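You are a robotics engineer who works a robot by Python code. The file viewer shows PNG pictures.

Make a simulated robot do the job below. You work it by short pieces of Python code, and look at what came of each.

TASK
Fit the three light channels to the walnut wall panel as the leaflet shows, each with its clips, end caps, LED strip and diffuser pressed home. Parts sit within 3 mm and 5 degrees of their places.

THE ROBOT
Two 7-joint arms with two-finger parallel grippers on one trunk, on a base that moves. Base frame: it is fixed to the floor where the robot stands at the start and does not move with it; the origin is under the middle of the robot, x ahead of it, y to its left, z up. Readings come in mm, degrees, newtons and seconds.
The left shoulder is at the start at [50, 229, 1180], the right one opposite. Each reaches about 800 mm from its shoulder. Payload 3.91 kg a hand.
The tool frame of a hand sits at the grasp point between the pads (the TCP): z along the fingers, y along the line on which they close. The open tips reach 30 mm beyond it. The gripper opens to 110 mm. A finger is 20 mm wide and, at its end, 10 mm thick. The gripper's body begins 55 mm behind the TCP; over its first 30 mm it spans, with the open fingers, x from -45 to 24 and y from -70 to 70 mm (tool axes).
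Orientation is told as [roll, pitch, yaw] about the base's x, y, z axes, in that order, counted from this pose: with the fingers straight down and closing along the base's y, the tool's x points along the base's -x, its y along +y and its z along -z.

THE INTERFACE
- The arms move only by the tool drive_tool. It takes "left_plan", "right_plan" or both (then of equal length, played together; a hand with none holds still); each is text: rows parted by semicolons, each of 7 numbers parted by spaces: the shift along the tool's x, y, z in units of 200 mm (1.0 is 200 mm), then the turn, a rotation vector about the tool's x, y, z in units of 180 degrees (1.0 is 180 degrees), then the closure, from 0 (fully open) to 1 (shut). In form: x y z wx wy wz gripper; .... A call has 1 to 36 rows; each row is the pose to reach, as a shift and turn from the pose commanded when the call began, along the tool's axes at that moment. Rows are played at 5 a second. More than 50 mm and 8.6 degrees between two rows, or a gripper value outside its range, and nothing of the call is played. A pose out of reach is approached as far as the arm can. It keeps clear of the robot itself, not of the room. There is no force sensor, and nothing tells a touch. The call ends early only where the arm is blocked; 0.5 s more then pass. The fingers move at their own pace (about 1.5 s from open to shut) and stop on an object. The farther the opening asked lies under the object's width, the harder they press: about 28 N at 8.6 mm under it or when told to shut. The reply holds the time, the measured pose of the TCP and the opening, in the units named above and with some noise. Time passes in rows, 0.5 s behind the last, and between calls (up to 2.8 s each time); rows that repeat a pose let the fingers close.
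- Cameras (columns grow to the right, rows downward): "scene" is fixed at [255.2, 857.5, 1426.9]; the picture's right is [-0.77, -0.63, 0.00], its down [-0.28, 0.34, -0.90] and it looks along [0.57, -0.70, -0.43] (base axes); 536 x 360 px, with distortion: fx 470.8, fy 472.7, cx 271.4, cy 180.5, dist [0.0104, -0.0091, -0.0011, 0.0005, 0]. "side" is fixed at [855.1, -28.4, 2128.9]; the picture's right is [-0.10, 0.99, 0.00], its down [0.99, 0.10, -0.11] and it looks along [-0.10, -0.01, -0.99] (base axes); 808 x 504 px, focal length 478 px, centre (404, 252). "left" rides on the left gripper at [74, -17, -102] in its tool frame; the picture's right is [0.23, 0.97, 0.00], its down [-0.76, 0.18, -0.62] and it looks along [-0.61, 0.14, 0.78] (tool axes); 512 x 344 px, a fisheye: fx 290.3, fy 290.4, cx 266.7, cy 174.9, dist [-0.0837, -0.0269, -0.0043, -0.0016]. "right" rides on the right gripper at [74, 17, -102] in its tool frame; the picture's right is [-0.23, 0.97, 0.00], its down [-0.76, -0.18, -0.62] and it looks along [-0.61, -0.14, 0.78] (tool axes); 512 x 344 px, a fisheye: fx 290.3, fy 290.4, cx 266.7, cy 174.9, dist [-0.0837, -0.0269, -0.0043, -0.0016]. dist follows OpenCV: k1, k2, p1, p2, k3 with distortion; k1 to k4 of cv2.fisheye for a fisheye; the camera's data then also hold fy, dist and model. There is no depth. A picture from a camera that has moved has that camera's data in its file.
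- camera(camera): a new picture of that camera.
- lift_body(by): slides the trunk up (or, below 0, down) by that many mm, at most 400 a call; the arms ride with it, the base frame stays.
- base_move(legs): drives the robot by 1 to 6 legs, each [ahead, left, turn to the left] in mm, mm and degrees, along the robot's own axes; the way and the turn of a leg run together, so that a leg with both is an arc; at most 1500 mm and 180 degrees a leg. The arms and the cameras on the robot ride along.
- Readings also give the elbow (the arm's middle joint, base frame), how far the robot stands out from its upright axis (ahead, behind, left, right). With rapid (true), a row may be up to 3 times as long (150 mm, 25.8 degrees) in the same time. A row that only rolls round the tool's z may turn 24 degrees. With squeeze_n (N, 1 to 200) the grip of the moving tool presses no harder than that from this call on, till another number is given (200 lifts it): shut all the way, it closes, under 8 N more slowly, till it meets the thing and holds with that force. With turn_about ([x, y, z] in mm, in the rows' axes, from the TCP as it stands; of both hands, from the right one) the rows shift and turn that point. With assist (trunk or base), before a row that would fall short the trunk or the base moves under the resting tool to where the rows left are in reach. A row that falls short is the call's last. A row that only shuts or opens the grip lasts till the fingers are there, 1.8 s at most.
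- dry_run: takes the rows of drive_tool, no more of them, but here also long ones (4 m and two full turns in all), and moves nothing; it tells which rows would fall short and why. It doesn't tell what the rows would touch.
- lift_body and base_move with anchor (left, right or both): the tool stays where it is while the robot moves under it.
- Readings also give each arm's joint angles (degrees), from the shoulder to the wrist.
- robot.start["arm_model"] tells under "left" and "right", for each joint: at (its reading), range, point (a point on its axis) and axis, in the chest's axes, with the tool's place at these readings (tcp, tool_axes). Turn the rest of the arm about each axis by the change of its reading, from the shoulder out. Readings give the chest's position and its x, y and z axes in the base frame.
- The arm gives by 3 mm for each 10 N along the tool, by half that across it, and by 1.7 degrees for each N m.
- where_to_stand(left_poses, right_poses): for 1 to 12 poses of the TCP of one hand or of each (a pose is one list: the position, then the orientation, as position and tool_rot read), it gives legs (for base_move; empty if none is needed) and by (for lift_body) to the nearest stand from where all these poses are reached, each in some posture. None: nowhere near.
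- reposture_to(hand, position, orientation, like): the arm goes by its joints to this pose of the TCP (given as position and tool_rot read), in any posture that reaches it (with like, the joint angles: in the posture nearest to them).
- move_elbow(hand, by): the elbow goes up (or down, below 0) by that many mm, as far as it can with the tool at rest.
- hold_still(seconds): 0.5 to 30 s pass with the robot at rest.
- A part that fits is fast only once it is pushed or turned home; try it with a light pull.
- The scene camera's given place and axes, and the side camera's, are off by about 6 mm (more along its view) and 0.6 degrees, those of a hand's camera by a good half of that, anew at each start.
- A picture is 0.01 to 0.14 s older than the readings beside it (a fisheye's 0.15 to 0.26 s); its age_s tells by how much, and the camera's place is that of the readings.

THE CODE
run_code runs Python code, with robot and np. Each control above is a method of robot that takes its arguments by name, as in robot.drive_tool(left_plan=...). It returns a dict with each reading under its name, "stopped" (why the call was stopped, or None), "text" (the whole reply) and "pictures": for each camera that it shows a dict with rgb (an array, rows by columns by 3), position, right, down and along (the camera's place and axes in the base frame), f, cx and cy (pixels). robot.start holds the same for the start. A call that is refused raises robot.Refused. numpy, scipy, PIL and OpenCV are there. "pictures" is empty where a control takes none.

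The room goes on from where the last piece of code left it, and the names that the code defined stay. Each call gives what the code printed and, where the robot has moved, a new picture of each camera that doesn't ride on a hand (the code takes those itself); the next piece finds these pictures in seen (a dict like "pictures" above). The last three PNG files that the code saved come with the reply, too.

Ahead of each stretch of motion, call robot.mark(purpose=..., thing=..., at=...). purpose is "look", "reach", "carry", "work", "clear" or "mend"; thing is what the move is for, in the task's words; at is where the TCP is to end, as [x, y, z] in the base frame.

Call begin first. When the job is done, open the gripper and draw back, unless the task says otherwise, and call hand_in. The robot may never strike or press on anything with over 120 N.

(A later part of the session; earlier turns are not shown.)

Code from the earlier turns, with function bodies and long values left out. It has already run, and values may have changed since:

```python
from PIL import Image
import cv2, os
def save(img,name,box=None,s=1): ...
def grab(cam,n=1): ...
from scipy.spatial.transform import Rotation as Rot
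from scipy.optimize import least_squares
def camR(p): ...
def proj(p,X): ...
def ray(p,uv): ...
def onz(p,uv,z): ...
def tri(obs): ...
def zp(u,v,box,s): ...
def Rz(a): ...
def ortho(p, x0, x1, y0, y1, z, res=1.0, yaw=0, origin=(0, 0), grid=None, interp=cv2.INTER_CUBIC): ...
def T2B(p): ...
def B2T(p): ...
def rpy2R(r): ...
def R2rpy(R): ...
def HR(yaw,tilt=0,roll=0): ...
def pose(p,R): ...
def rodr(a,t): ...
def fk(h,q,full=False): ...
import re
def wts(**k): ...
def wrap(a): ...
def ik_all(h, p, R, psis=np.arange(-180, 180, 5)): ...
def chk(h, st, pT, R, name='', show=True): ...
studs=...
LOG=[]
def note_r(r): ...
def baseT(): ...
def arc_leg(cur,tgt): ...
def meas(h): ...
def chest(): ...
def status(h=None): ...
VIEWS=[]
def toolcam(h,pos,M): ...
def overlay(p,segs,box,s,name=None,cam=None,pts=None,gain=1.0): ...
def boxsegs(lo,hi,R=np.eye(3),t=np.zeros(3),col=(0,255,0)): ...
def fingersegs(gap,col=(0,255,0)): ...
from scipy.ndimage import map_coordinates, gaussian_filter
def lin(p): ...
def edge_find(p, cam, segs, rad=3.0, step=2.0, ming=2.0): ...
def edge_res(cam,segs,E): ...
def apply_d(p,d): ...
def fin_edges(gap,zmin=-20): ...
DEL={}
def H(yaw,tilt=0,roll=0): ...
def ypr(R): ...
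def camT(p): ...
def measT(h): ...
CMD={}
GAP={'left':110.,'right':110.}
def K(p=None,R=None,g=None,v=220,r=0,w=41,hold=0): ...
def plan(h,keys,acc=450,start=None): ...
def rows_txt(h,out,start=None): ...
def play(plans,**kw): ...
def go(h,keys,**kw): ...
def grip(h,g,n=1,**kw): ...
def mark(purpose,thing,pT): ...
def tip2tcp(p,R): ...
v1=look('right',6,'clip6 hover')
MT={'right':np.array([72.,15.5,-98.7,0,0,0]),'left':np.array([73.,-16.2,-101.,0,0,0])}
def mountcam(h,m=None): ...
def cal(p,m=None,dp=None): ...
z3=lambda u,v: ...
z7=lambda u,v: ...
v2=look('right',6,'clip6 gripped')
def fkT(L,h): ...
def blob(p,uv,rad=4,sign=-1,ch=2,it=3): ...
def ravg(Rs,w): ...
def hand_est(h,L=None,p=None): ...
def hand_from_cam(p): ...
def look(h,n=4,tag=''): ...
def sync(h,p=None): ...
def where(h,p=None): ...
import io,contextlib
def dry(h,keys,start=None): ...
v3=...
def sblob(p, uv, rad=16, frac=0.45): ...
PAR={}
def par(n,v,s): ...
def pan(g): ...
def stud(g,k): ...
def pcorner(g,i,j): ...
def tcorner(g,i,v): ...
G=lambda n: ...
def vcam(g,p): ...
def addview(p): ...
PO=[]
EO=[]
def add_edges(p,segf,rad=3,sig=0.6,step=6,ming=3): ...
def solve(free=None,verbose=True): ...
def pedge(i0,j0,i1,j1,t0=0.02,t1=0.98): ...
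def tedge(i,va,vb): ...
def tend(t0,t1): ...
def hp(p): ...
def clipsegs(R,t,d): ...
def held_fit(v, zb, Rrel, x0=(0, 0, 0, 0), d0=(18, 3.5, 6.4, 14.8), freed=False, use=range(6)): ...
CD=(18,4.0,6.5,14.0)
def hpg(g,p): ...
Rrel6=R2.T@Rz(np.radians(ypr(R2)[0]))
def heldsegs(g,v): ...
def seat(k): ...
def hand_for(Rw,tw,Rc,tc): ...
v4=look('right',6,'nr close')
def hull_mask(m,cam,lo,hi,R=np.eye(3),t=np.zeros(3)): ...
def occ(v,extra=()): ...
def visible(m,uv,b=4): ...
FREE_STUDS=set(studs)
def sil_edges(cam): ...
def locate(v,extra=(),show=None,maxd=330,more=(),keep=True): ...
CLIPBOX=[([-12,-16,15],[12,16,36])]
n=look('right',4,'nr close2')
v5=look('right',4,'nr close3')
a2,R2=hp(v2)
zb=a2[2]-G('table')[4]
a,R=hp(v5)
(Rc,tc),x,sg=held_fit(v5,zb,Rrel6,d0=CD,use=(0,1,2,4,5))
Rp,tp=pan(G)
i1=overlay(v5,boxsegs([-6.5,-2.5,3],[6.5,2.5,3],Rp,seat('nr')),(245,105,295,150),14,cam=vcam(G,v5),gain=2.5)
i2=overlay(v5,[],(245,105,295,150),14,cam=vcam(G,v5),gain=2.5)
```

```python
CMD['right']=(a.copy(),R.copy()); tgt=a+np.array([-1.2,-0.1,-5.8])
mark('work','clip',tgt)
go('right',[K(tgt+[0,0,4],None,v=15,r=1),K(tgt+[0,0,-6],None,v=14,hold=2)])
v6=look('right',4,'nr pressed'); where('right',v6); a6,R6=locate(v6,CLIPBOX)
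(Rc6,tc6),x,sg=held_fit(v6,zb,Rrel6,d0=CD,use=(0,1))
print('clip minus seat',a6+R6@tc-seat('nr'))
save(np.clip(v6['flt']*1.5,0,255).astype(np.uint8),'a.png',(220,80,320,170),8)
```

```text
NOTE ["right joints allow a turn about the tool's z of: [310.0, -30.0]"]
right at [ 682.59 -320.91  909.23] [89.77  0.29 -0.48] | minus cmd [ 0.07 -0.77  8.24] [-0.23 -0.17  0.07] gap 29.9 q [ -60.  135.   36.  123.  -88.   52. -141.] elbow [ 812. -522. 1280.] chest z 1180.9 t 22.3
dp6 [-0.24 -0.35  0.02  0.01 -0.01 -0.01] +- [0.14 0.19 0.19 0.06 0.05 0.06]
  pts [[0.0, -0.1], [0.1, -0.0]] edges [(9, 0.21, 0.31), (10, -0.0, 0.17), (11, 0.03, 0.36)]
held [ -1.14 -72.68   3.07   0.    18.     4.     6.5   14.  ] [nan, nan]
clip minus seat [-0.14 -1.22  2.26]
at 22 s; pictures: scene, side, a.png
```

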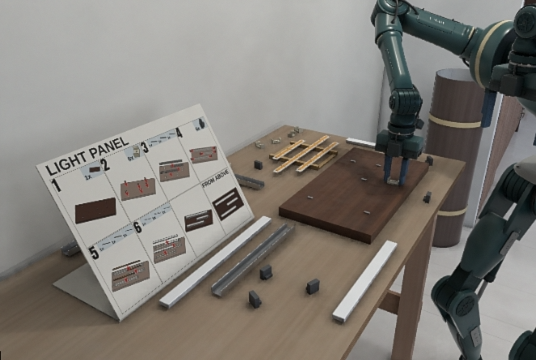

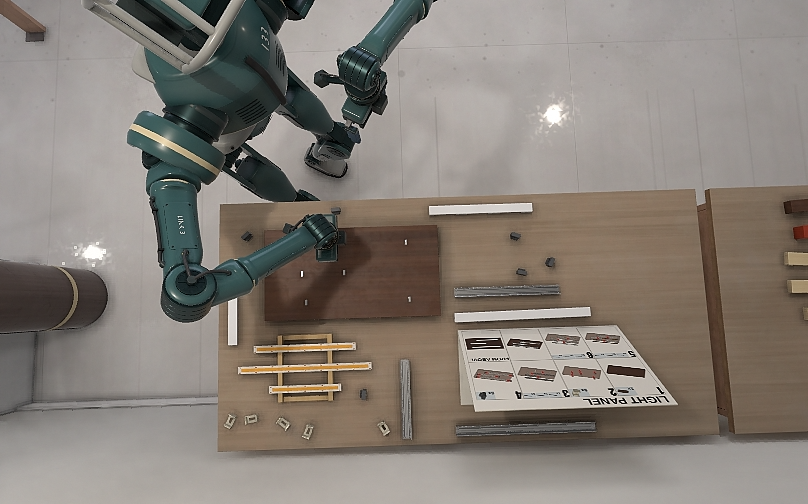

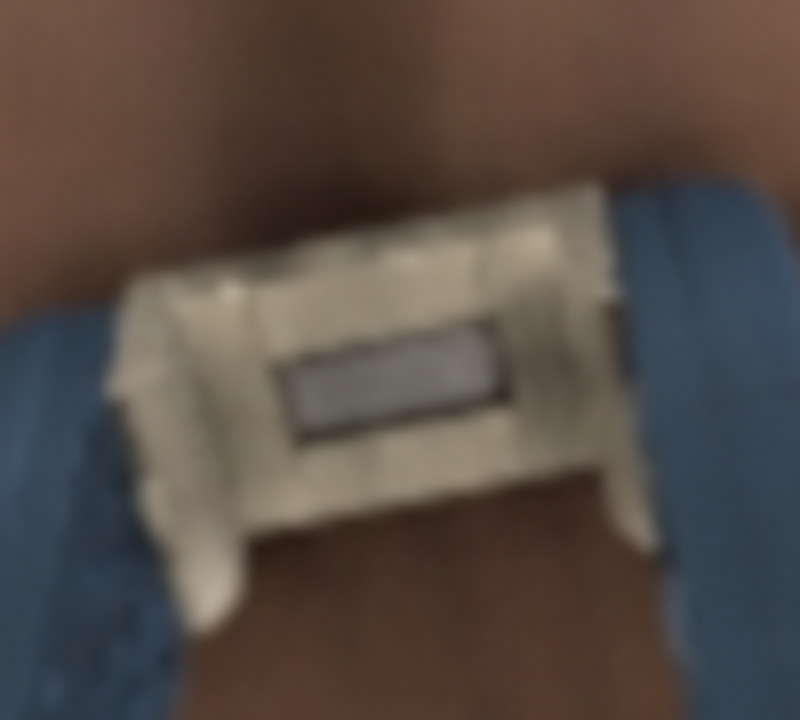

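```python
mark('work','clip',a6+[0,0,2])
go('right',[K(np.r_[CMD['right'][0][:2]+[0,-0.5],a6[2]+2.2],None,v=25,hold=2)])
v7=look('right',4,'nr pulled'); where('right',v7); a7,R7=locate(v7,CLIPBOX)
print('rise',a7-a6)
save(np.clip(v7['flt']*1.5,0,255).astype(np.uint8),'a.png',(220,80,320,170),6)
```

```text
NOTE ["right joints allow a turn about the tool's z of: [310.0, -30.0]"]
right at [ 683.29 -320.23  908.91] [89.73  0.29 -0.19] | minus cmd [ 0.77  0.4  -2.53] [-0.22  0.12  0.02] gap 29.9 q [ -60.  135.   36.  123.  -88.   52. -142.] elbow [ 817. -525. 1281.] chest z 1179.5 t 23.4
dp7 [-0.67 -0.87  0.42  0.   -0.   -0.02] +- [0.14 0.19 0.19 0.06 0.05 0.06]
  pts [[0.0, -0.0], [-0.0, -0.1]] edges [(9, 0.17, 0.15), (10, -0.08, 0.17), (11, -0.03, 0.27)]
rise [0.27 0.15 0.08]
at 23 s; pictures: scene, side, a.png
```

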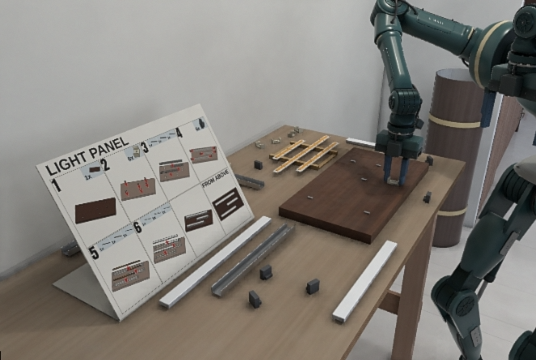

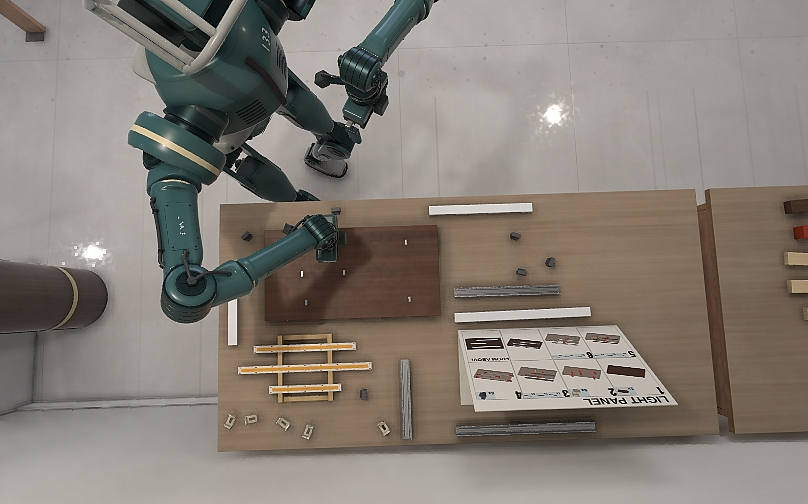

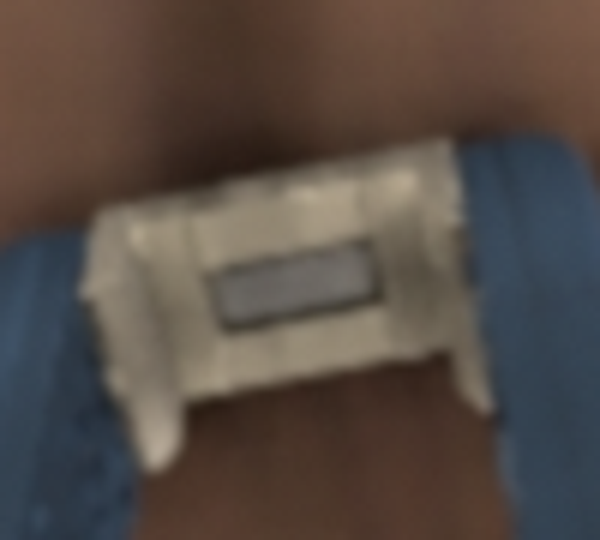

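```python
# seated clip ties hand, table and panel together
CON=[]
_solve_src=solve
def solve(free=None,verbose=True):
    names=[n for n in PAR if free is None or n in free]; idx=np.cumsum([0]+[len(PAR[n][0]) for n in names])
    allf=free is None or any(not n.startswith('dp') for n in free)
    po=[o for o in PO if allf or o[0].get('dpn') in free]; eo=[o for o in EO if allf or o[0].get('dpn') in free]
    def f(x):
        d={n:x[idx[i]:idx[i+1]] for i,n in enumerate(names)}; g=lambda n:d[n] if n in d else PAR[n][0]; cams={}
        def cm(p):
            if id(p) not in cams: cams[id(p)]=vcam(g,p)
            return cams[id(p)]
        r=[(proj(cm(p),fn(g))[0]-uv)/s for p,fn,uv,s in po]+[edge_res(cm(p),fn(g),E)/s for p,fn,E,s in eo]
        r=np.concatenate(r+[np.zeros(1)]); r=np.sign(r)*np.sqrt(2*4*(np.sqrt(1+r*r/4)-1))
        return np.concatenate([r]+[(d[n]-PAR[n][1])/PAR[n][2] for n in names]+([np.atleast_1d(c(g)) for c in CON] if allf else []))
    o=least_squares(f,np.concatenate([PAR[n][0] for n in names]),x_scale=np.concatenate([np.minimum(PAR[n][2],2) for n in names]),max_nfev=12,ftol=1e-4)
    sd=np.sqrt(np.diag(np.linalg.inv(o.jac.T@o.jac)))
    for i,n in enumerate(names):
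        PAR[n][0]=o.x[idx[i]:idx[i+1]].copy()
        if verbose and not n.startswith('p_') and (verbose is True or not n.startswith('dp')): print(n,PAR[n][0],'+-',sd[idx[i]:idx[i+1]])
    for h in ('left','right'): MT[h]=G('m_'+h).copy()
    for v in VIEWS:
        if 'dpn' in v: v['dp']=G(v['dpn'])
    for n in ('side','scene'): DEL[n]=G('c_'+n)
    print('cost',round(o.cost,1),'n',len(o.fun))
def seatg(g,k): Rp,tp=pan(g); s=stud(g,k); s[2]=tp[2]; return s
def c6(g):
    a2,_=hpg(g,v2); zb=a2[2]-g('table')[4]; a,R=hpg(g,v6); q=g('h6'); return (a+R@Rrel6@np.array([q[0],q[1],-zb])-seatg(g,'nr'))/0.25
CON.append(c6); PAR['studz'][1][:]=3.0; PAR['studz'][2][:]=0.8
solve(verbose=2); print(c6(G)*0.25, 'zb',hp(v2)[0][2]-G('table')[4],[ (v['tag'],v['dp'][:3]) for v in VIEWS if 'dp' in v])
c1=cal(v1); zt=G('table')[4]
im=ortho(dict(c1,flt=v1['flt']),1030,1175,-630,-430,zt+4,0.2,grid=20); save(im,'a.png')
```

```text
m_right [ 72.4   15.99 -99.52  -0.43  -0.16  -0.02] +- [1.07 0.32 1.81 0.11 0.11 0.13]
m_left [  74.  -17. -102.   -0.   -0.    0.] +- [2.5 2.5 2.5 0.3 0.3 0.3]
c_side [ 0.2  -0.91 -0.67 -0.06  0.03  0.42] +- [3.24 3.26 3.52 0.15 0.15 0.15]
c_scene [ 0.13 -3.13 -1.37 -0.07  0.15  0.04] +- [3.23 2.96 5.53 0.13 0.14 0.18]
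panel [ 758.41 -276.25   -0.53  874.4   238.71  460.65] +- [0.47 1.24 0.16 1.85 0.67 1.67]
table [ 557.08 1206.09 -636.28   -0.38  850.04] +- [1.03 1.81 0.78 0.15 1.88]
studz [3.17] +- [0.41]
stripz [863.19] +- [2.86]
s_nr [-75.28 -45.67] +- [0.29 0.8 ]
s_nl [-74.86 144.4 ] +- [0.8 1.1]
s_mr [  -0.09 -130.28] +- [0.29 0.84]
s_ml [ -0.   -20.55] +- [0.3  0.77]
s_fr [  74.66 -120.21] +- [0.45 0.81]
s_fl [ 74.93 149.25] +- [0.55 0.89]
h6 [-0.26  0.03] +- [1.04 0.15]
cost 40.0 n 754
[ 0.1  -0.01  0.24] zb 34.319200068605596 [('standA', array([ 0.55,  0.33, -0.39])), ('clip6 hover', array([-0.23,  0.13,  0.22])), ('clip6 gripped', array([0.  , 0.16, 0.46])), ('nr hover', array([-0.67,  0.47,  0.04])), ('nr close', array([-0.44,  0.38,  5.84])), ('nr close3', array([ 0.23, -0.1 , -0.24])), ('nr pressed', array([-0.02, -0.06, -0.27])), ('nr pulled', array([-0.42, -0.6 ,  0.26]))]
at 23 s; pictures: a.png
```

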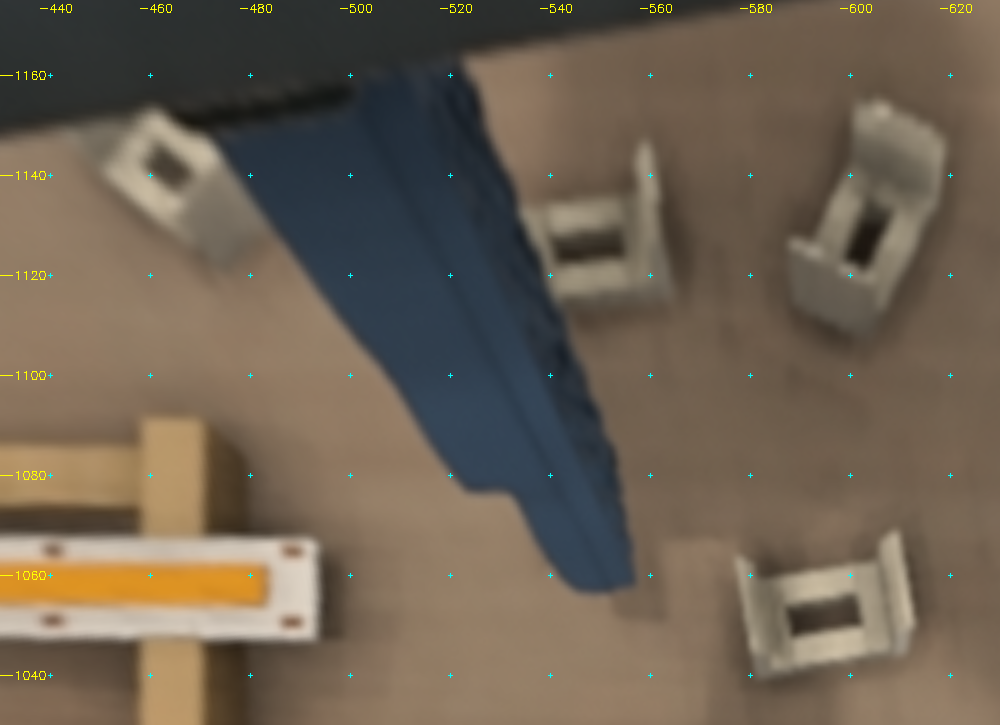

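```python
def play(plans,quiet=True,**kw):
    n=max(len(o) for o in plans.values()); plans={h:o+[o[-1]]*(n-len(o)) for h,o in plans.items()}
    nc=int(np.ceil(n/36)); cuts=np.linspace(0,n,nc+1).astype(int)
    for a,b in zip(cuts[:-1],cuts[1:]):
        r=note_r(robot.drive_tool(**{h+'_plan':rows_txt(h,o[a:b]) for h,o in plans.items()},**kw))
        for h,o in plans.items(): CMD[h]=(o[b-1][0],o[b-1][1]); GAP[h]=o[b-1][2]
        extra=[l for l in r['text'].split('\n') if not re.match(r'(time_s|left_|right_|trunk travel|robot x|stands out|chest |\w+ joints allow)',l)]
        if extra: print('NOTE',extra)
        if r['stopped']:
            print('STOPPED',r['stopped'])
            for h in plans: sync(h)
            raise RuntimeError('stopped')
    return r
def release_go(h,g,keys,nopen=3,check=True):
    # open in place, then leave without a stop
    GAP_old=GAP[h]; GAP[h]=g; out=[(CMD[h][0],CMD[h][1],g)]*nopen+plan(h,keys); GAP[h]=GAP_old
    if check:
        o=out if len(out)<=36 else [out[int(i)] for i in np.linspace(0,len(out)-1,36)]
        t=robot.dry_run(**{h+'_plan':rows_txt(h,o)})['text']
        if not t.startswith('every row'): print('DRY',t); raise RuntimeError('dry')
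    return play({h:out})
def table_clip(v,c0,yaw0,name=None):
    cam=cal(v); zt=G('table')[4]; x=np.array([c0[0],c0[1],yaw0],float)
    sg=lambda x:clipsegs(Rz(np.radians(x[2])),np.array([x[0],x[1],zt]),CD)
    # coarse: darkest slot inside a light frame
    img=lin(v).mean(2); best=None
    gx,gy=np.meshgrid(np.arange(-8,8.1,1),np.arange(-10,10.1,1)); ins=(abs(gx)<3)&(abs(gy)<6.6); ring=(abs(gx)>4)|(abs(gy)>7.5); W=ring/ring.sum()-ins/ins.sum()
    for dx in np.arange(-6,6.1,1):
        for dy in np.arange(-6,6.1,1):
            for da in (-8,-4,0,4,8):
                P=np.stack([gx.ravel(),gy.ravel(),gx.ravel()*0],1)@Rz(np.radians(yaw0+da)).T+[c0[0]+dx,c0[1]+dy,zt+4]; uv=proj(cam,P)
                s=(map_coordinates(img,[uv[:,1],uv[:,0]],order=1)*W.ravel()).sum()
                if best is None or s>best[0]: best=(s,np.array([c0[0]+dx,c0[1]+dy,yaw0+da]))
    x=best[1]
    for rad in (2.5,1.5):
        s_=lambda x:sg(x)[1:]; E=edge_find(v,cam,s_(x),rad,1.5,2); x=least_squares(lambda x:edge_res(cam,s_(x),E),x,loss='soft_l1',f_scale=0.3).x
    c=proj(cam,[x[0],x[1],zt+4])[0].astype(int); box=(c[0]-45,c[1]-35,c[0]+45,c[1]+40)
    if name: overlay(v,sg(x),box,7,name,cam=cam,gain=1.3)
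    print('clip on table',x); return x
ZT=850.0
a=CMD['right'][0]; Rg=H(7,10); tip=np.array([1126.3,-547.5,ZT+4.5]); pg=tip2tcp(tip,Rg)
mark('clear','clip',a+[0,0,50])
release_go('right',48,[K(a+[0,0,60],H(86),v=150,r=45),K([900,-450,985],H(35,5),r=90),K(pg-45*Rg[:,2],Rg,g=50,hold=2)])
v8=look('right',4,'clip4 hover'); where('right',v8)
x=table_clip(v8,tip,7,'b.png'); save(v8['rgb'],'a.png',None,2.5)
```

```text
right at [1114.56 -547.61  926.38] [7.1  9.67 0.12] | minus cmd [ 1.19  1.48 -1.98] [0.07 0.35 0.12] gap 49.8 q [ -51.  105.   17.   56.  -65.   59. -156.] elbow [ 830. -676. 1218.] chest z 1178.3 t 28.3
clip on table [1125.7  -547.25    7.3 ]
at 28 s; pictures: scene, side, b.png, a.png
```

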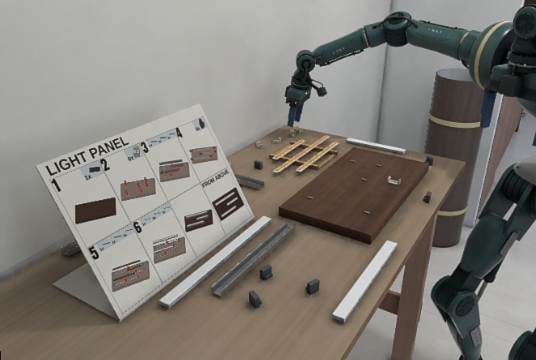

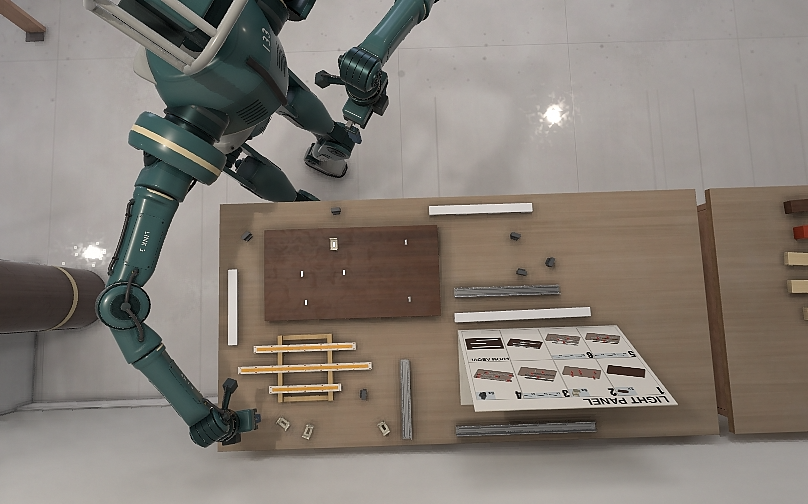

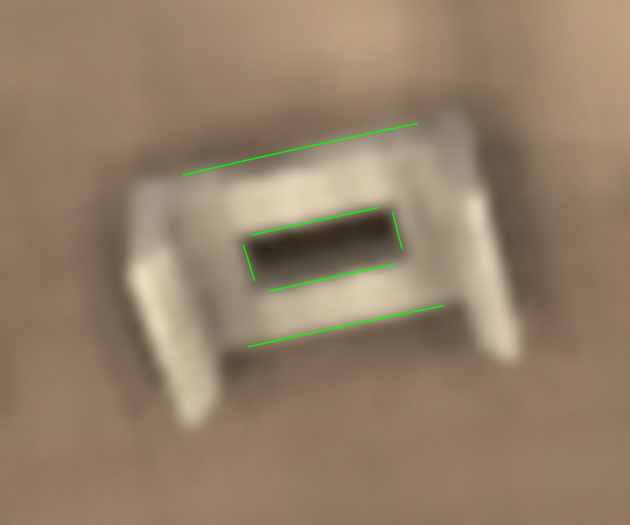

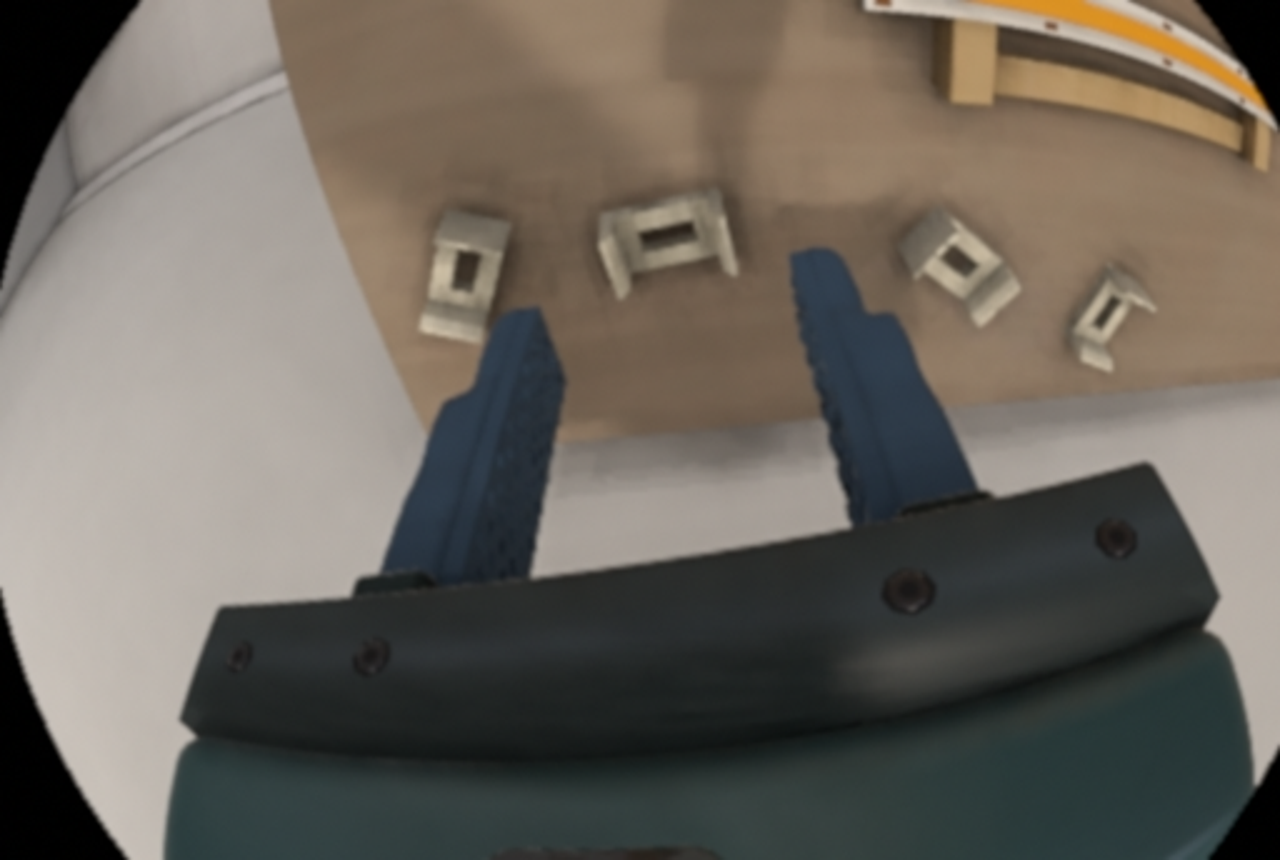

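```python
c8=cal(v8); z25=lambda u,v:np.array([u,v])/2.5-0.5
print('baseboard',onz(c8,[z25(283,72),z25(180,119),z25(100,170)],0)[:,0],onz(c8,[z25(288,90),z25(180,136),z25(100,186)],0)[:,0],'edge',onz(c8,[z25(570,442),z25(800,418),z25(1200,383)],850)[:,0],c8['position'])
save(ortho(dict(c8,flt=v8['flt']),1095,1200,-630,-370,854,0.2,grid=20),'a.png')
def release_go(h,g,keys,thing,nxt,at,purpose='reach'):
    GAP_old=GAP[h]; GAP[h]=g; out=plan(h,keys); GAP[h]=GAP_old
    o=out if len(out)<=36 else [out[int(i)] for i in np.linspace(0,len(out)-1,36)]
    t=robot.dry_run(**{h+'_plan':rows_txt(h,o)})['text']
    if not t.startswith('every row'): print('DRY',t); raise RuntimeError('dry')
    mark('clear',thing,CMD[h][0]); grip(h,g)
    mark(purpose,nxt,at); return play({h:out})
def goc(h,keys,**kw):
    out=plan(h,keys); o=out if len(out)<=36 else [out[int(i)] for i in np.linspace(0,len(out)-1,36)]
    t=robot.dry_run(**{h+'_plan':rows_txt(h,o)})['text']
    if not t.startswith('every row'): print('DRY',t); raise RuntimeError('dry')
    return play({h:out},**kw)
def pick_clip(x,tilt,v,tipz=4.8):
    h='right'; sync(h,v); Rg=H(x[2],tilt); pg=tip2tcp([x[0],x[1],ZT+tipz],Rg)
    mark('reach','clip',pg)
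    goc(h,[K(pg-14*Rg[:,2],Rg,44,v=120,r=10),K(pg,None,42,v=70)]); grip(h,0)
    vg=look(h,4,'clip gripped'); a,R=where(h,vg); zb=a[2]-ZT; Rrel=R.T@Rz(np.radians(ypr(R)[0]))
    x0=Rz(np.radians(ypr(R)[0])).T@(np.array([x[0],x[1],ZT])-a)
    return vg,zb,Rrel,x0
vg,zb,Rrel,x0=pick_clip(x,10,v8)
(Rc,tc),xx,sg=held_fit(vg,zb,Rrel,x0=(x0[0],0,0,0),d0=CD,use=(1,2,3,4,5)); print(x0)
overlay(vg,sg,(220,80,320,170),6,'b.png',cam=mountcam('right'),gain=1.4)
```

```text
baseboard [1212.69 1203.33 1196.3 ] [1249.45 1237.76 1233.27] edge [1204.78 1204.15 1205.92] [1025.2  -542.83 1012.36]
right at [1120.05 -547.76  884.4 ] [ 7.14 10.32 -0.03] | minus cmd [-0.48  0.15  0.06] [ 0.01 -0.32 -0.17] gap 29.9 q [ -66.  108.   21.   51.  -56.   52. -160.] elbow [ 833. -655. 1200.] chest z 1178.3 t 30.2
held [ 5.8  -0.02  0.07  0.09 18.    4.    6.5  14.  ] [0.05, -0.01, -0.07, 0.06, -0.05]
[  5.67  -0.2  -34.4 ]
at 30 s; pictures: scene, side, a.png, b.png
```

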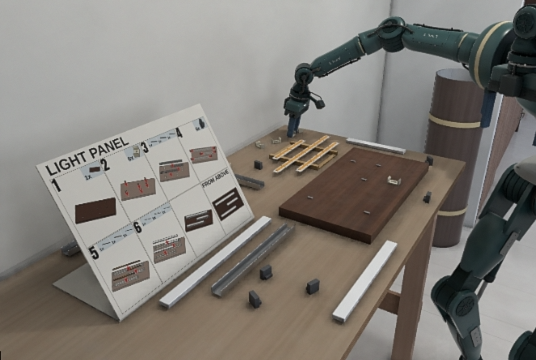

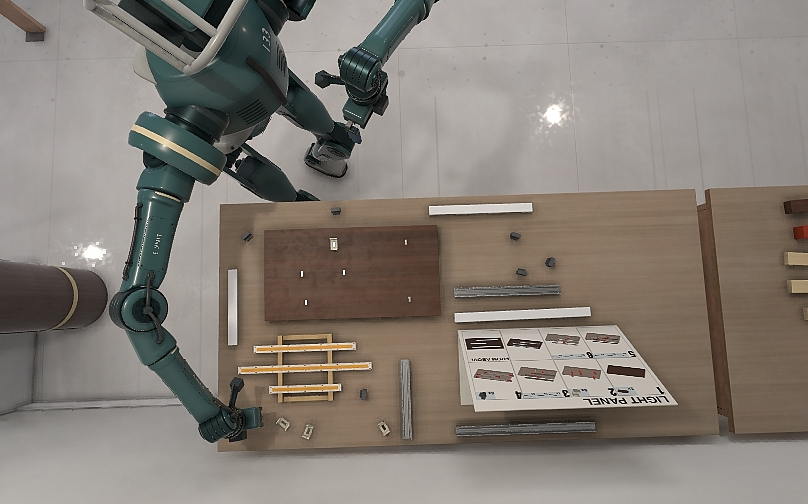

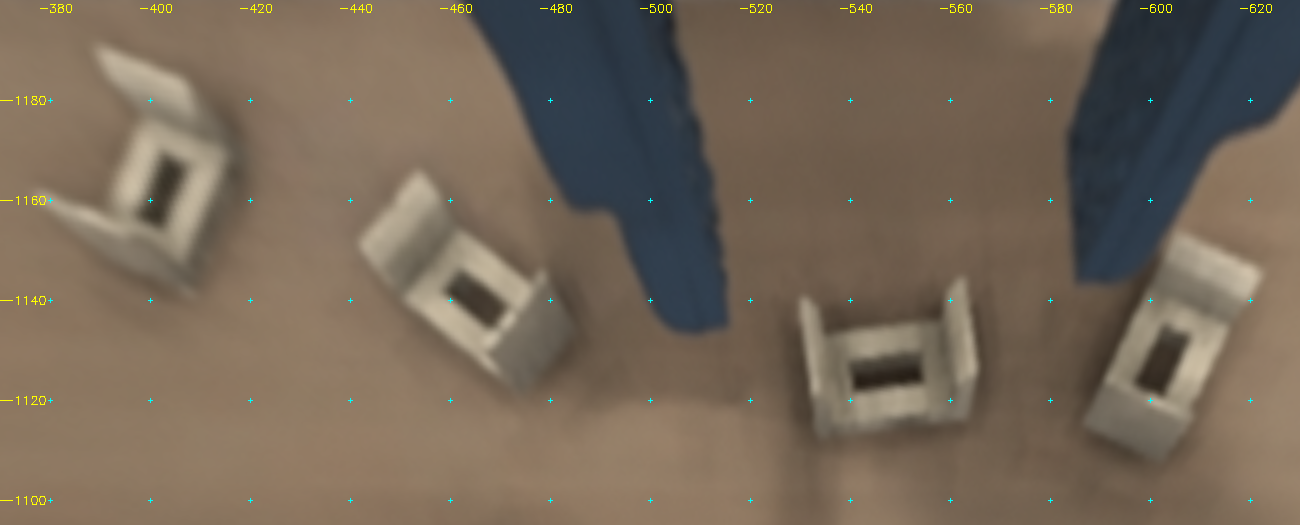

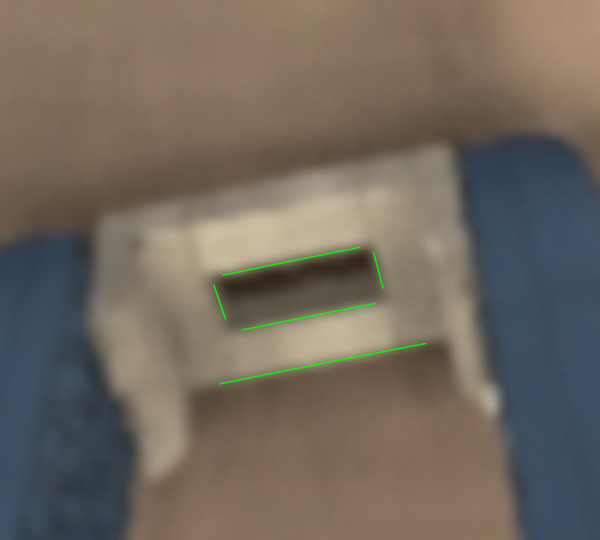

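```python
def seatR(sgn): return pan(G)[0]@Rz(np.radians(90*sgn))
def clip_state(v,k,sgn,zb,Rrel,xx,use=(0,1,2,4,5),name='a.png'):
    a,R=locate(v,CLIPBOX); (Rc,tc),x,sg=held_fit(v,zb,Rrel,x0=xx[:4],d0=CD,use=use)
    e=a+R@tc-seat(k); er=np.degrees(Rot.from_matrix(R@Rc@seatR(sgn).T).as_rotvec()); print('clip minus seat',e,er)
    if name:
        Rp,tp=pan(G); c=proj(vcam(G,v),a+R@tc)[0].astype(int); box=(c[0]-36,c[1]-24,c[0]+36,c[1]+40)
        i1=overlay(v,boxsegs([-6.5,-2.75,4],[6.5,2.75,4],Rp,seat(k)),box,9,cam=vcam(G,v),gain=1.8); i2=overlay(v,sg,box,9,cam=mountcam(v['hand']),gain=1.8)
        Image.fromarray(np.hstack([i1,i2])).save(name)
    return a,R,e,er,Rc,tc
FREE_STUDS.discard('nr')
k='mr'; sgn=-1
pt,Rt=hand_for(seatR(sgn),seat(k),Rc,tc); print(pt,ypr(Rt))
a,R=sync('right',vg)
mark('carry','clip',pt)
goc('right',[K(a+[-12,0,70],H(0,10),v=150,r=50),K(pt+[15,-5,75],Rt,r=55),K(pt+[0,0,7.5],None,v=110,hold=2)])
v=look('right',4,'mr close'); where('right',v)
FREE_STUDS.discard(k)
a,R,e,er,Rc,tc=clip_state(v,k,sgn,zb,Rrel,xx)
save(v['rgb'],'b.png',None,2)
```

```text
[ 757.2  -400.67  908.79] [-90.6   10.42  -0.03]
right at [ 757.33 -401.22  916.34] [-90.57  10.43  -0.17] | minus cmd [ 0.13 -0.54  0.05] [-0.01  0.14  0.  ] gap 29.9 q [-45. 130.  15. 121. -77.  55.  17.] elbow [ 811. -578. 1312.] chest z 1182.2 t 34.2
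dp8 [ 0.07 -0.57  0.43 -0.08 -0.04  0.04] +- [0.17 0.2  0.12 0.04 0.05 0.05]
  pts [[0.9, -1.2], [-0.3, -0.1]] edges [(33, 0.22, 0.19), (28, -0.28, 0.37), (27, 0.21, 0.5)]
held [ 5.51 -0.23  0.26 -0.33 18.02  4.03  6.49 14.  ] [0.2, -0.08, -0.3, -0.21, 0.2]
clip minus seat [-0.05 -0.87  7.99] [-0.52  0.1   0.23]
at 34 s; pictures: scene, side, a.png, b.png
```

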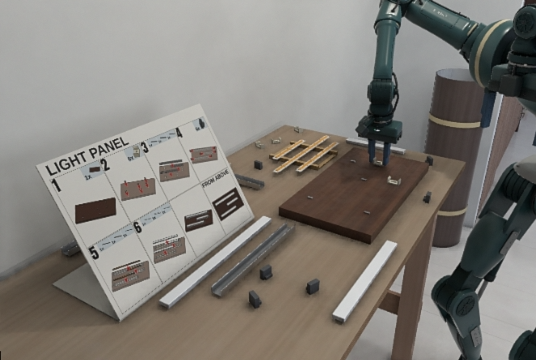

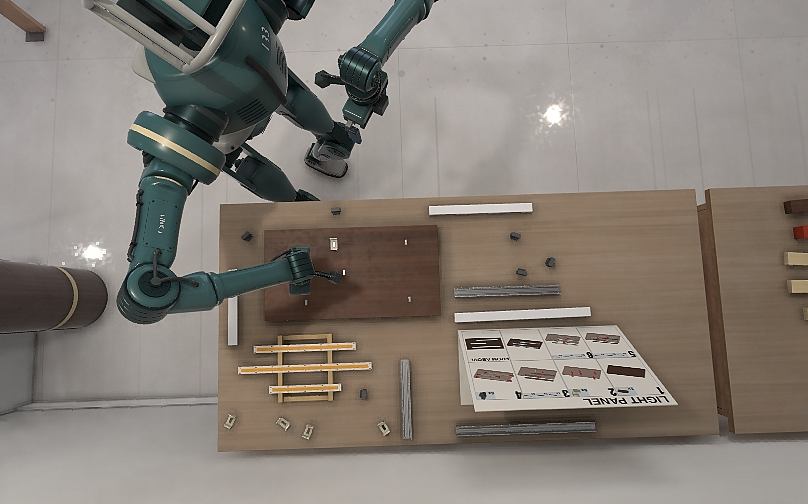

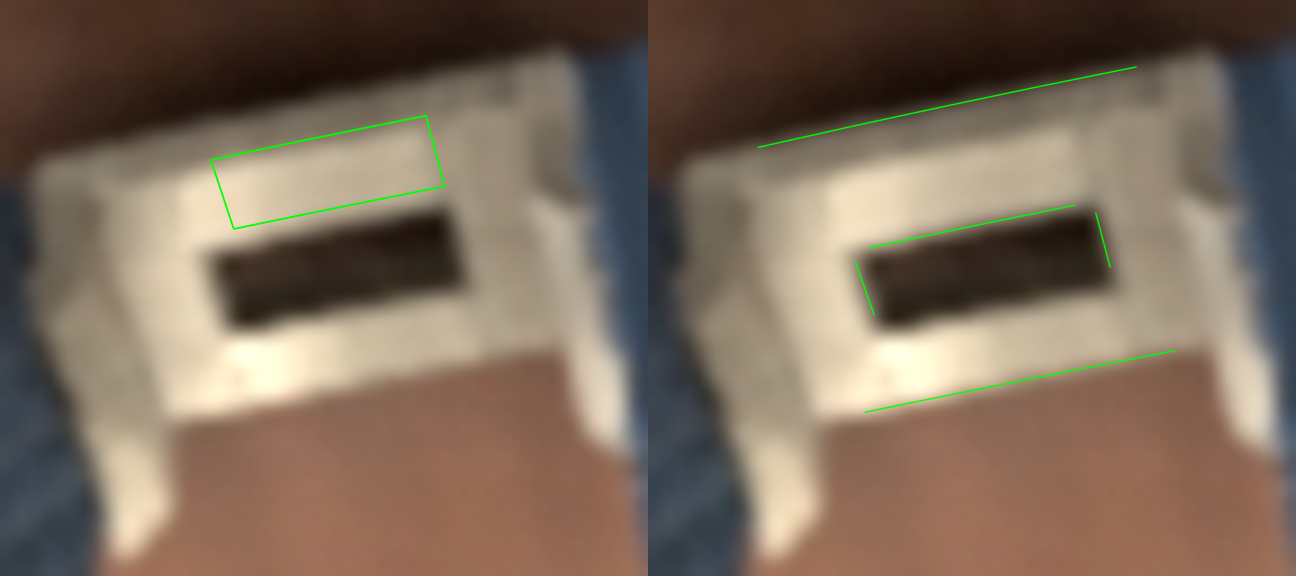

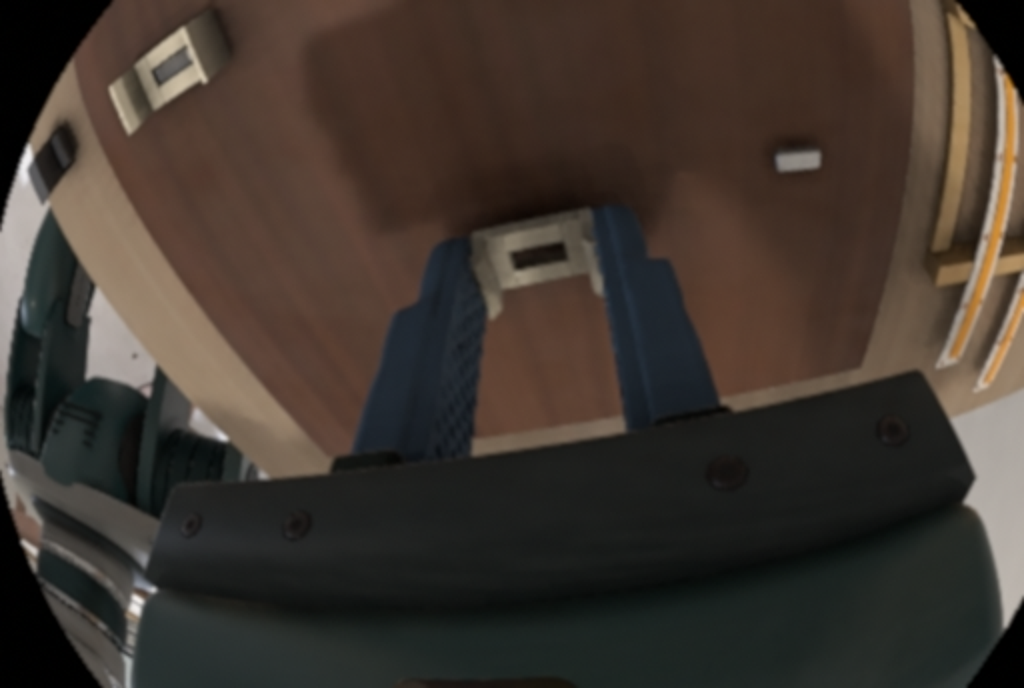

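```python
print(FREE_STUDS)
cam=vcam(G,v)
for kk in studs: print(kk,proj(cam,stud(G,kk)))
print([o[2] for o in PO if o[0] is v])
```

```text
{'fl', 'ml', 'nl', 'fr'}
nr [[86.42 33.9 ]]
nl [[195.55  73.63]]
mr [[267.92 115.77]]
ml [[208.22 -69.06]]
fr [[398.49  79.97]]
fl [[266.18 186.12]]
[array([194.64,  74.79]), array([398.75,  80.06])]
at 34 s; pictures: none, as the robot has not moved
```

```python
def infov(cam,X): d=np.atleast_2d(X)-cam['position']; return (d@camR(cam)[2])/np.linalg.norm(d,axis=1)>np.cos(np.radians(60))
SEATED={'nr'}
def slot_blob(v,cam,k):
    # centre of the grey stud and gap inside a seated clip, found on a rectified patch
    Rp,tp=pan(G); s=seat(k)+[0,0,4]; c=np.zeros(2)
    gx,gy=np.meshgrid(np.arange(-8.6,8.61,.2),np.arange(-5.4,5.41,.2))
    for i in range(3):
        P=np.stack([gx.ravel()+c[0],gy.ravel()+c[1],0*gx.ravel()],1)@Rp.T+s; uv=proj(cam,P); im=lin(v)
        val=map_coordinates(im[:,:,0]-0.6*im[:,:,2],[uv[:,1],uv[:,0]],order=1).reshape(gx.shape)
        ins=np.median(val[(abs(gx)<5)&(abs(gy)<2)]); out=np.median(val[(abs(gy)>4.4)])
        w=val<(ins+out)/2; c=c+[gx[w].mean(),gy[w].mean()]
    return proj(cam,Rp@np.r_[c,0]+s)[0],w.sum()*0.04
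def locate(v,extra=(),show=None,maxd=330,more=(),clips=True):
    addview(v); m=occ(v,extra); po=[];eo=[]
    for rad in (5,2):
        PO[:]=[o for o in PO if o[0] is not v]; EO[:]=[o for o in EO if o[0] is not v]; cam=vcam(G,v); po=[];eo=[];nm=[]
        for k in studs:
            X=stud(G,k); box=proj(cam,[X+[a,b,0] for a in(-8,8) for b in (-4,4)]); dist=np.linalg.norm(X-cam['position']); d=X-cam['position']
            if not(infov(cam,X)[0] and visible(m,box).all() and dist<400): continue
            if k in FREE_STUDS: po.append((v,lambda g,k=k:stud(g,k),sblob(v,proj(cam,X)[0],float(np.clip(290/dist*13,7,26))),0.3)); nm.append(k)
            elif k in SEATED and clips and abs(d[0]/d[2])<0.55 and dist<260:
                uv,ar=slot_blob(v,cam,k)
                if 70<ar<115: po.append((v,lambda g,k=k:seatg(g,k)+[0,0,4],uv,0.4)); nm.append(k+'*')
        for fn in sil_edges(cam)+list(more):
            sg=fn(G); E=edge_find(v,cam,sg,rad,8,4); X=lambda e:sg[e[0]][0]+e[1]*(sg[e[0]][1]-sg[e[0]][0])
            E=[e for e in E if visible(m,e[2])[0] and np.linalg.norm(X(e)-cam['position'])<maxd and infov(cam,X(e))[0]]
            if len(E)>=3: eo.append((v,fn,E,1.0))
        PO.extend(po); EO.extend(eo)
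        with contextlib.redirect_stdout(io.StringIO()) as f: solve(free=[v['dpn']])
    cam=vcam(G,v); print(f.getvalue().split('\n')[0])
    print('  pts',[(k,np.round(proj(cam,fn(G))[0]-uv,1).tolist()) for k,(p,fn,uv,s) in zip(nm,po)],'edges',[(len(E),round(float(np.mean(edge_res(cam,fn(G),E))),2),round(float(np.std(edge_res(cam,fn(G),E))),2)) for p,fn,E,s in eo])
    if show:
        im=overlay(v,[],(0,0,512,344),2.5,cam=cam)
        for q in [e[2] for o in eo for e in o[2]]+[o[2] for o in po]: cv2.circle(im,tuple(np.round((q+.5)*2.5-.5).astype(int)),2,(0,255,0),-1)
        Image.fromarray(im).save(show)
    return hp(v)
for vv in (v4,v5,v6,v7): locate(vv,CLIPBOX,clips=False)
a,R=locate(v,CLIPBOX); solve(verbose=2)
zb=hand_from_cam(vg)[0][2]-G('table')[4]
a,R,e,er,Rc,tc=clip_state(v,k,sgn,zb,Rrel,xx,name=None)
```

```text
dp4 [-0.43  0.32  5.88 -0.01  0.02  0.02] +- [0.21 0.34 0.26 0.09 0.08 0.09]
  pts [('fr', [-0.0, 0.1])] edges [(13, -0.14, 0.73), (10, -0.06, 0.18), (12, 0.01, 0.04)]
dp5 [ 0.22 -0.11 -0.25  0.01 -0.   -0.01] +- [0.17 0.29 0.22 0.06 0.05 0.06]
  pts [('fr', [0.1, -0.0])] edges [(9, 0.04, 0.42), (9, 0.03, 0.17), (11, 0.03, 0.05)]
dp6 [ 0.03 -0.12 -0.08  0.   -0.01 -0.  ] +- [0.16 0.28 0.22 0.06 0.05 0.06]
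  pts [('fr', [0.0, -0.0])] edges [(9, 0.05, 0.31), (10, -0.02, 0.17), (12, 0.04, 0.18)]
dp7 [-0.42 -0.5   0.28 -0.   -0.   -0.01] +- [0.16 0.29 0.22 0.06 0.05 0.06]
  pts [('fr', [-0.1, -0.1])] edges [(9, 0.06, 0.11), (10, -0.08, 0.16), (12, 0.0, 0.2)]
dp8 [-0.   -0.42  0.56  0.01 -0.06  0.04] +- [0.17 0.23 0.13 0.06 0.05 0.06]
  pts [('fr', [-0.3, 0.1])] edges [(33, 0.17, 0.24), (27, -0.12, 0.29), (24, 0.27, 0.37)]
m_right [ 72.12  15.86 -99.62  -0.4   -0.11   0.02] +- [0.5  0.29 1.78 0.09 0.1  0.11]
m_left [  74.  -17. -102.    0.    0.    0.] +- [2.5 2.5 2.5 0.3 0.3 0.3]
c_side [ 0.13 -0.24 -1.01 -0.03  0.05  0.47] +- [3.19 3.22 3.39 0.14 0.15 0.13]
c_scene [-0.22 -2.88 -1.58 -0.06  0.16  0.06] +- [3.18 2.92 5.44 0.13 0.14 0.17]
panel [ 758.47 -275.91   -0.62  874.04  238.83  460.94] +- [0.37 0.88 0.14 1.8  0.61 1.62]
table [ 556.68 1205.81 -636.11   -0.42  849.98] +- [0.82 1.55 0.59 0.13 1.83]
studz [3.27] +- [0.37]
stripz [863.35] +- [2.85]
s_nr [-75.28 -45.82] +- [0.26 0.79]
s_nl [-75.06 144.31] +- [0.79 1.09]
s_mr [   0.1 -130.5] +- [0.29 0.83]
s_ml [  0.03 -20.63] +- [0.29 0.76]
s_fr [  74.86 -120.26] +- [0.34 0.81]
s_fl [ 74.8  149.32] +- [0.54 0.89]
h6 [0.09 0.02] +- [0.45 0.14]
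cost 44.8 n 844
dp8 [-0.11  0.01  0.27  0.   -0.01  0.03] +- [0.17 0.23 0.13 0.06 0.05 0.06]
  pts [('fr', [-0.0, -0.0])] edges [(33, 0.04, 0.2), (27, -0.05, 0.21), (23, 0.09, 0.38)]
held [ 5.82 -0.23  0.21 -0.37 18.02  4.03  6.49 14.  ] [0.21, -0.09, -0.31, -0.22, 0.2]
clip minus seat [-0.31 -0.68  8.15] [-0.48  0.13  0.26]
at 34 s; pictures: none, as the robot has not moved
```

```python
def press_clip(k,sgn,a,R,e,Rc,tc,zb,Rrel,xx,over=6.5):
    h='right'; CMD[h]=(a.copy(),R.copy()); tgt=a-e
    mark('work','clip',tgt)
    go(h,[K(tgt+[0,0,5],None,v=18,r=1),K(tgt+[0,0,-over],None,v=16,hold=1)])
    vp=look(h,3,k+' pressed'); where(h,vp); ap,Rp_=locate(vp,CLIPBOX); ep=ap+Rp_@tc-seat(k); print('pressed: clip minus seat',ep)
    c=proj(vcam(G,vp),ap+Rp_@tc)[0].astype(int); box=(c[0]-36,c[1]-24,c[0]+36,c[1]+40); i1=overlay(vp,[],box,8,gain=1.6)
    if ep[2]>1.6:
        Image.fromarray(i1).save('a.png'); print('NOT SEATED'); return False
    go(h,[K(np.r_[ap[:2],ap[2]+2.3],None,v=25,hold=2)])
    vq=look(h,3,k+' pulled'); aq,Rq=locate(vq,CLIPBOX); print('pull: rise',aq-ap)
    Image.fromarray(np.hstack([i1,overlay(vq,[],box,8,gain=1.6)])).save('a.png')
    ok=(aq-ap)[2]<0.9
    if ok: SEATED.add(k)
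    return ok
print(press_clip(k,sgn,a,R,e,Rc,tc,zb,Rrel,xx))
```

```text
right at [ 757.61 -398.81  909.45] [-90.46  10.43  -0.02] | minus cmd [0.08 1.71 7.49] [-0.   -0.13  0.1 ] gap 29.9 q [-47. 130.  15. 120. -78.  54.  18.] elbow [ 811. -570. 1306.] chest z 1182.6 t 35.5
dp9 [-0.36 -0.61  0.16  0.02 -0.01 -0.01] +- [0.16 0.23 0.12 0.06 0.05 0.06]
  pts [('fr', [0.0, 0.1])] edges [(33, -0.04, 0.14), (27, -0.06, 0.06), (22, 0.14, 0.5)]
pressed: clip minus seat [-0.19  1.11  1.16]
dp10 [-0.27 -0.64  0.53  0.    0.01 -0.01] +- [0.16 0.23 0.12 0.06 0.05 0.06]
  pts [('fr', [0.1, 0.1])] edges [(33, -0.06, 0.13), (27, -0.02, 0.07), (24, -0.01, 0.46)]
pull: rise [-0.    0.06  0.07]
True
at 37 s; pictures: scene, side, a.png
```

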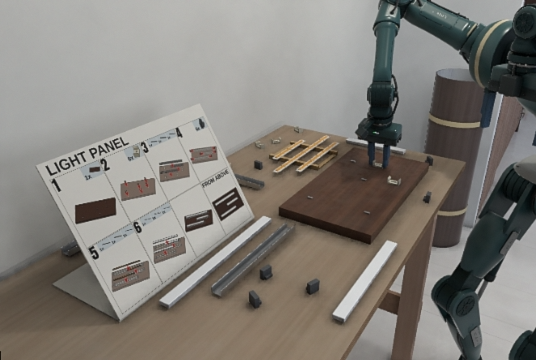

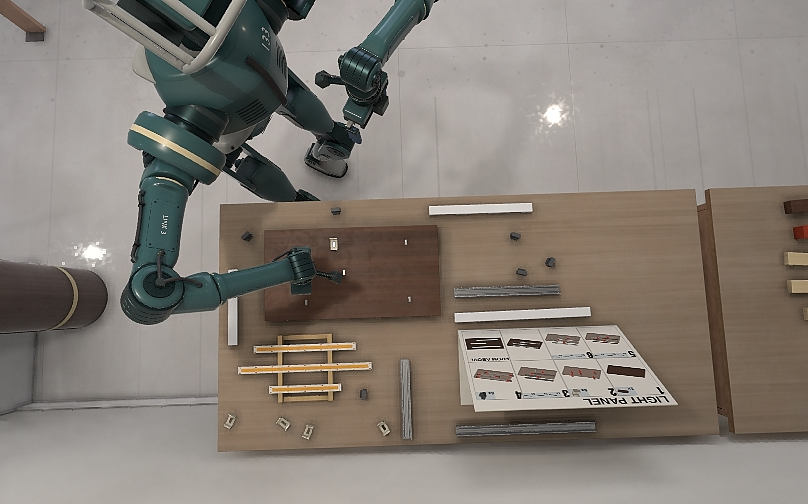

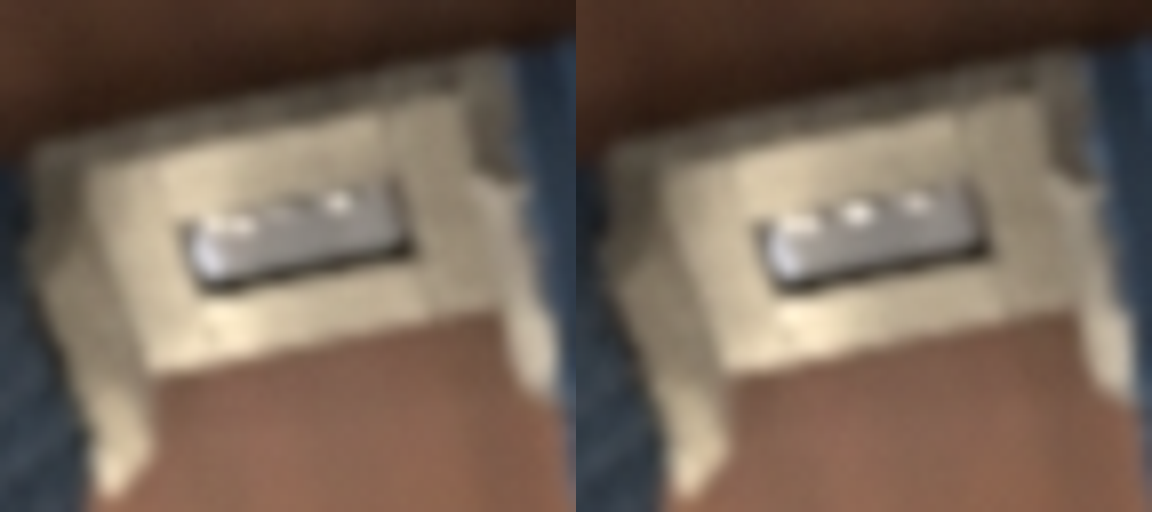

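```python
def add_seat_con(k,vg,vp,Rrel,xx):
    addview(vg); n='h_'+k; par(n,[xx[0],0],np.array([3,0.15])); 
    def pose_(g,v):
        a2,_=hpg(g,vg); zb=a2[2]-g('table')[4]; a,R=hpg(g,v); q=g(n); return R@Rrel,a+R@Rrel@np.array([q[0],q[1],-zb])
    CON.append(lambda g:(pose_(g,vp)[1]-seatg(g,k))/0.25)
    fn=lambda g:[s for i,s in enumerate(clipsegs(*pose_(g,vg),CD)) if i>0]
    EO.append((vg,fn,edge_find(vg,vcam(G,vg),fn(G),1.5,4,2),0.5))
add_seat_con('mr',vg,VIEWS[-2],Rrel,xx); solve(verbose=2); ZT=G('table')[4]
a=CMD['right'][0]; Rg=H(-115,-15); tip=np.array([1128.2,-602.6,ZT+5.5]); pg=tip2tcp(tip,Rg)
release_go('right',48,[K(a+[0,8,55],None,v=150,r=45),K([1020,-590,975],H(-110,-10),r=80),K(pg-40*Rg[:,2],Rg,g=50,hold=2)],'clip','clip',pg)
v=look('right',4,'clip5 hover'); where('right',v)
x=table_clip(v,tip,-115,'b.png'); save(v['rgb'],'a.png',None,2)
```

```text
m_right [ 71.82  15.81 -99.76  -0.36  -0.09   0.  ] +- [0.39 0.25 1.77 0.07 0.1  0.1 ]
m_left [  74.  -17. -102.   -0.    0.    0.] +- [2.5 2.5 2.5 0.3 0.3 0.3]
c_side [ 0.31 -0.25 -1.73 -0.03  0.06  0.45] +- [3.18 3.2  3.26 0.14 0.15 0.12]
c_scene [-0.1  -2.81 -1.84 -0.07  0.15  0.05] +- [3.17 2.9  5.37 0.13 0.14 0.17]
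panel [ 758.49 -275.67   -0.56  873.91  238.95  461.18] +- [0.32 0.82 0.13 1.78 0.56 1.58]
table [ 556.49 1206.25 -636.1    -0.41  849.62] +- [0.73 1.4  0.56 0.12 1.79]
studz [3.33] +- [0.29]
stripz [863.13] +- [2.84]
s_nr [-75.3  -45.73] +- [0.25 0.77]
s_nl [-74.99 144.49] +- [0.78 1.09]
s_mr [   0.05 -130.55] +- [0.22 0.81]
s_ml [  0.03 -20.61] +- [0.28 0.76]
s_fr [  74.82 -120.28] +- [0.28 0.8 ]
s_fl [ 74.9  149.35] +- [0.52 0.88]
h6 [0.41 0.03] +- [0.35 0.13]
h_mr [ 7.19 -0.05] +- [0.37 0.13]
cost 53.1 n 1056
right at [1119.45 -619.34  922.12] [-114.88  -15.19   -0.01] | minus cmd [-1.1  -0.32 -0.61] [ 0.18 -0.07  0.12] gap 50.1 q [ 24.  89. -40.  46. -67.  68. -52.] elbow [ 813. -729. 1166.] chest z 1180.4 t 41.0
clip on table [1128.82 -601.89 -116.1 ]
at 41 s; pictures: scene, side, b.png, a.png
```

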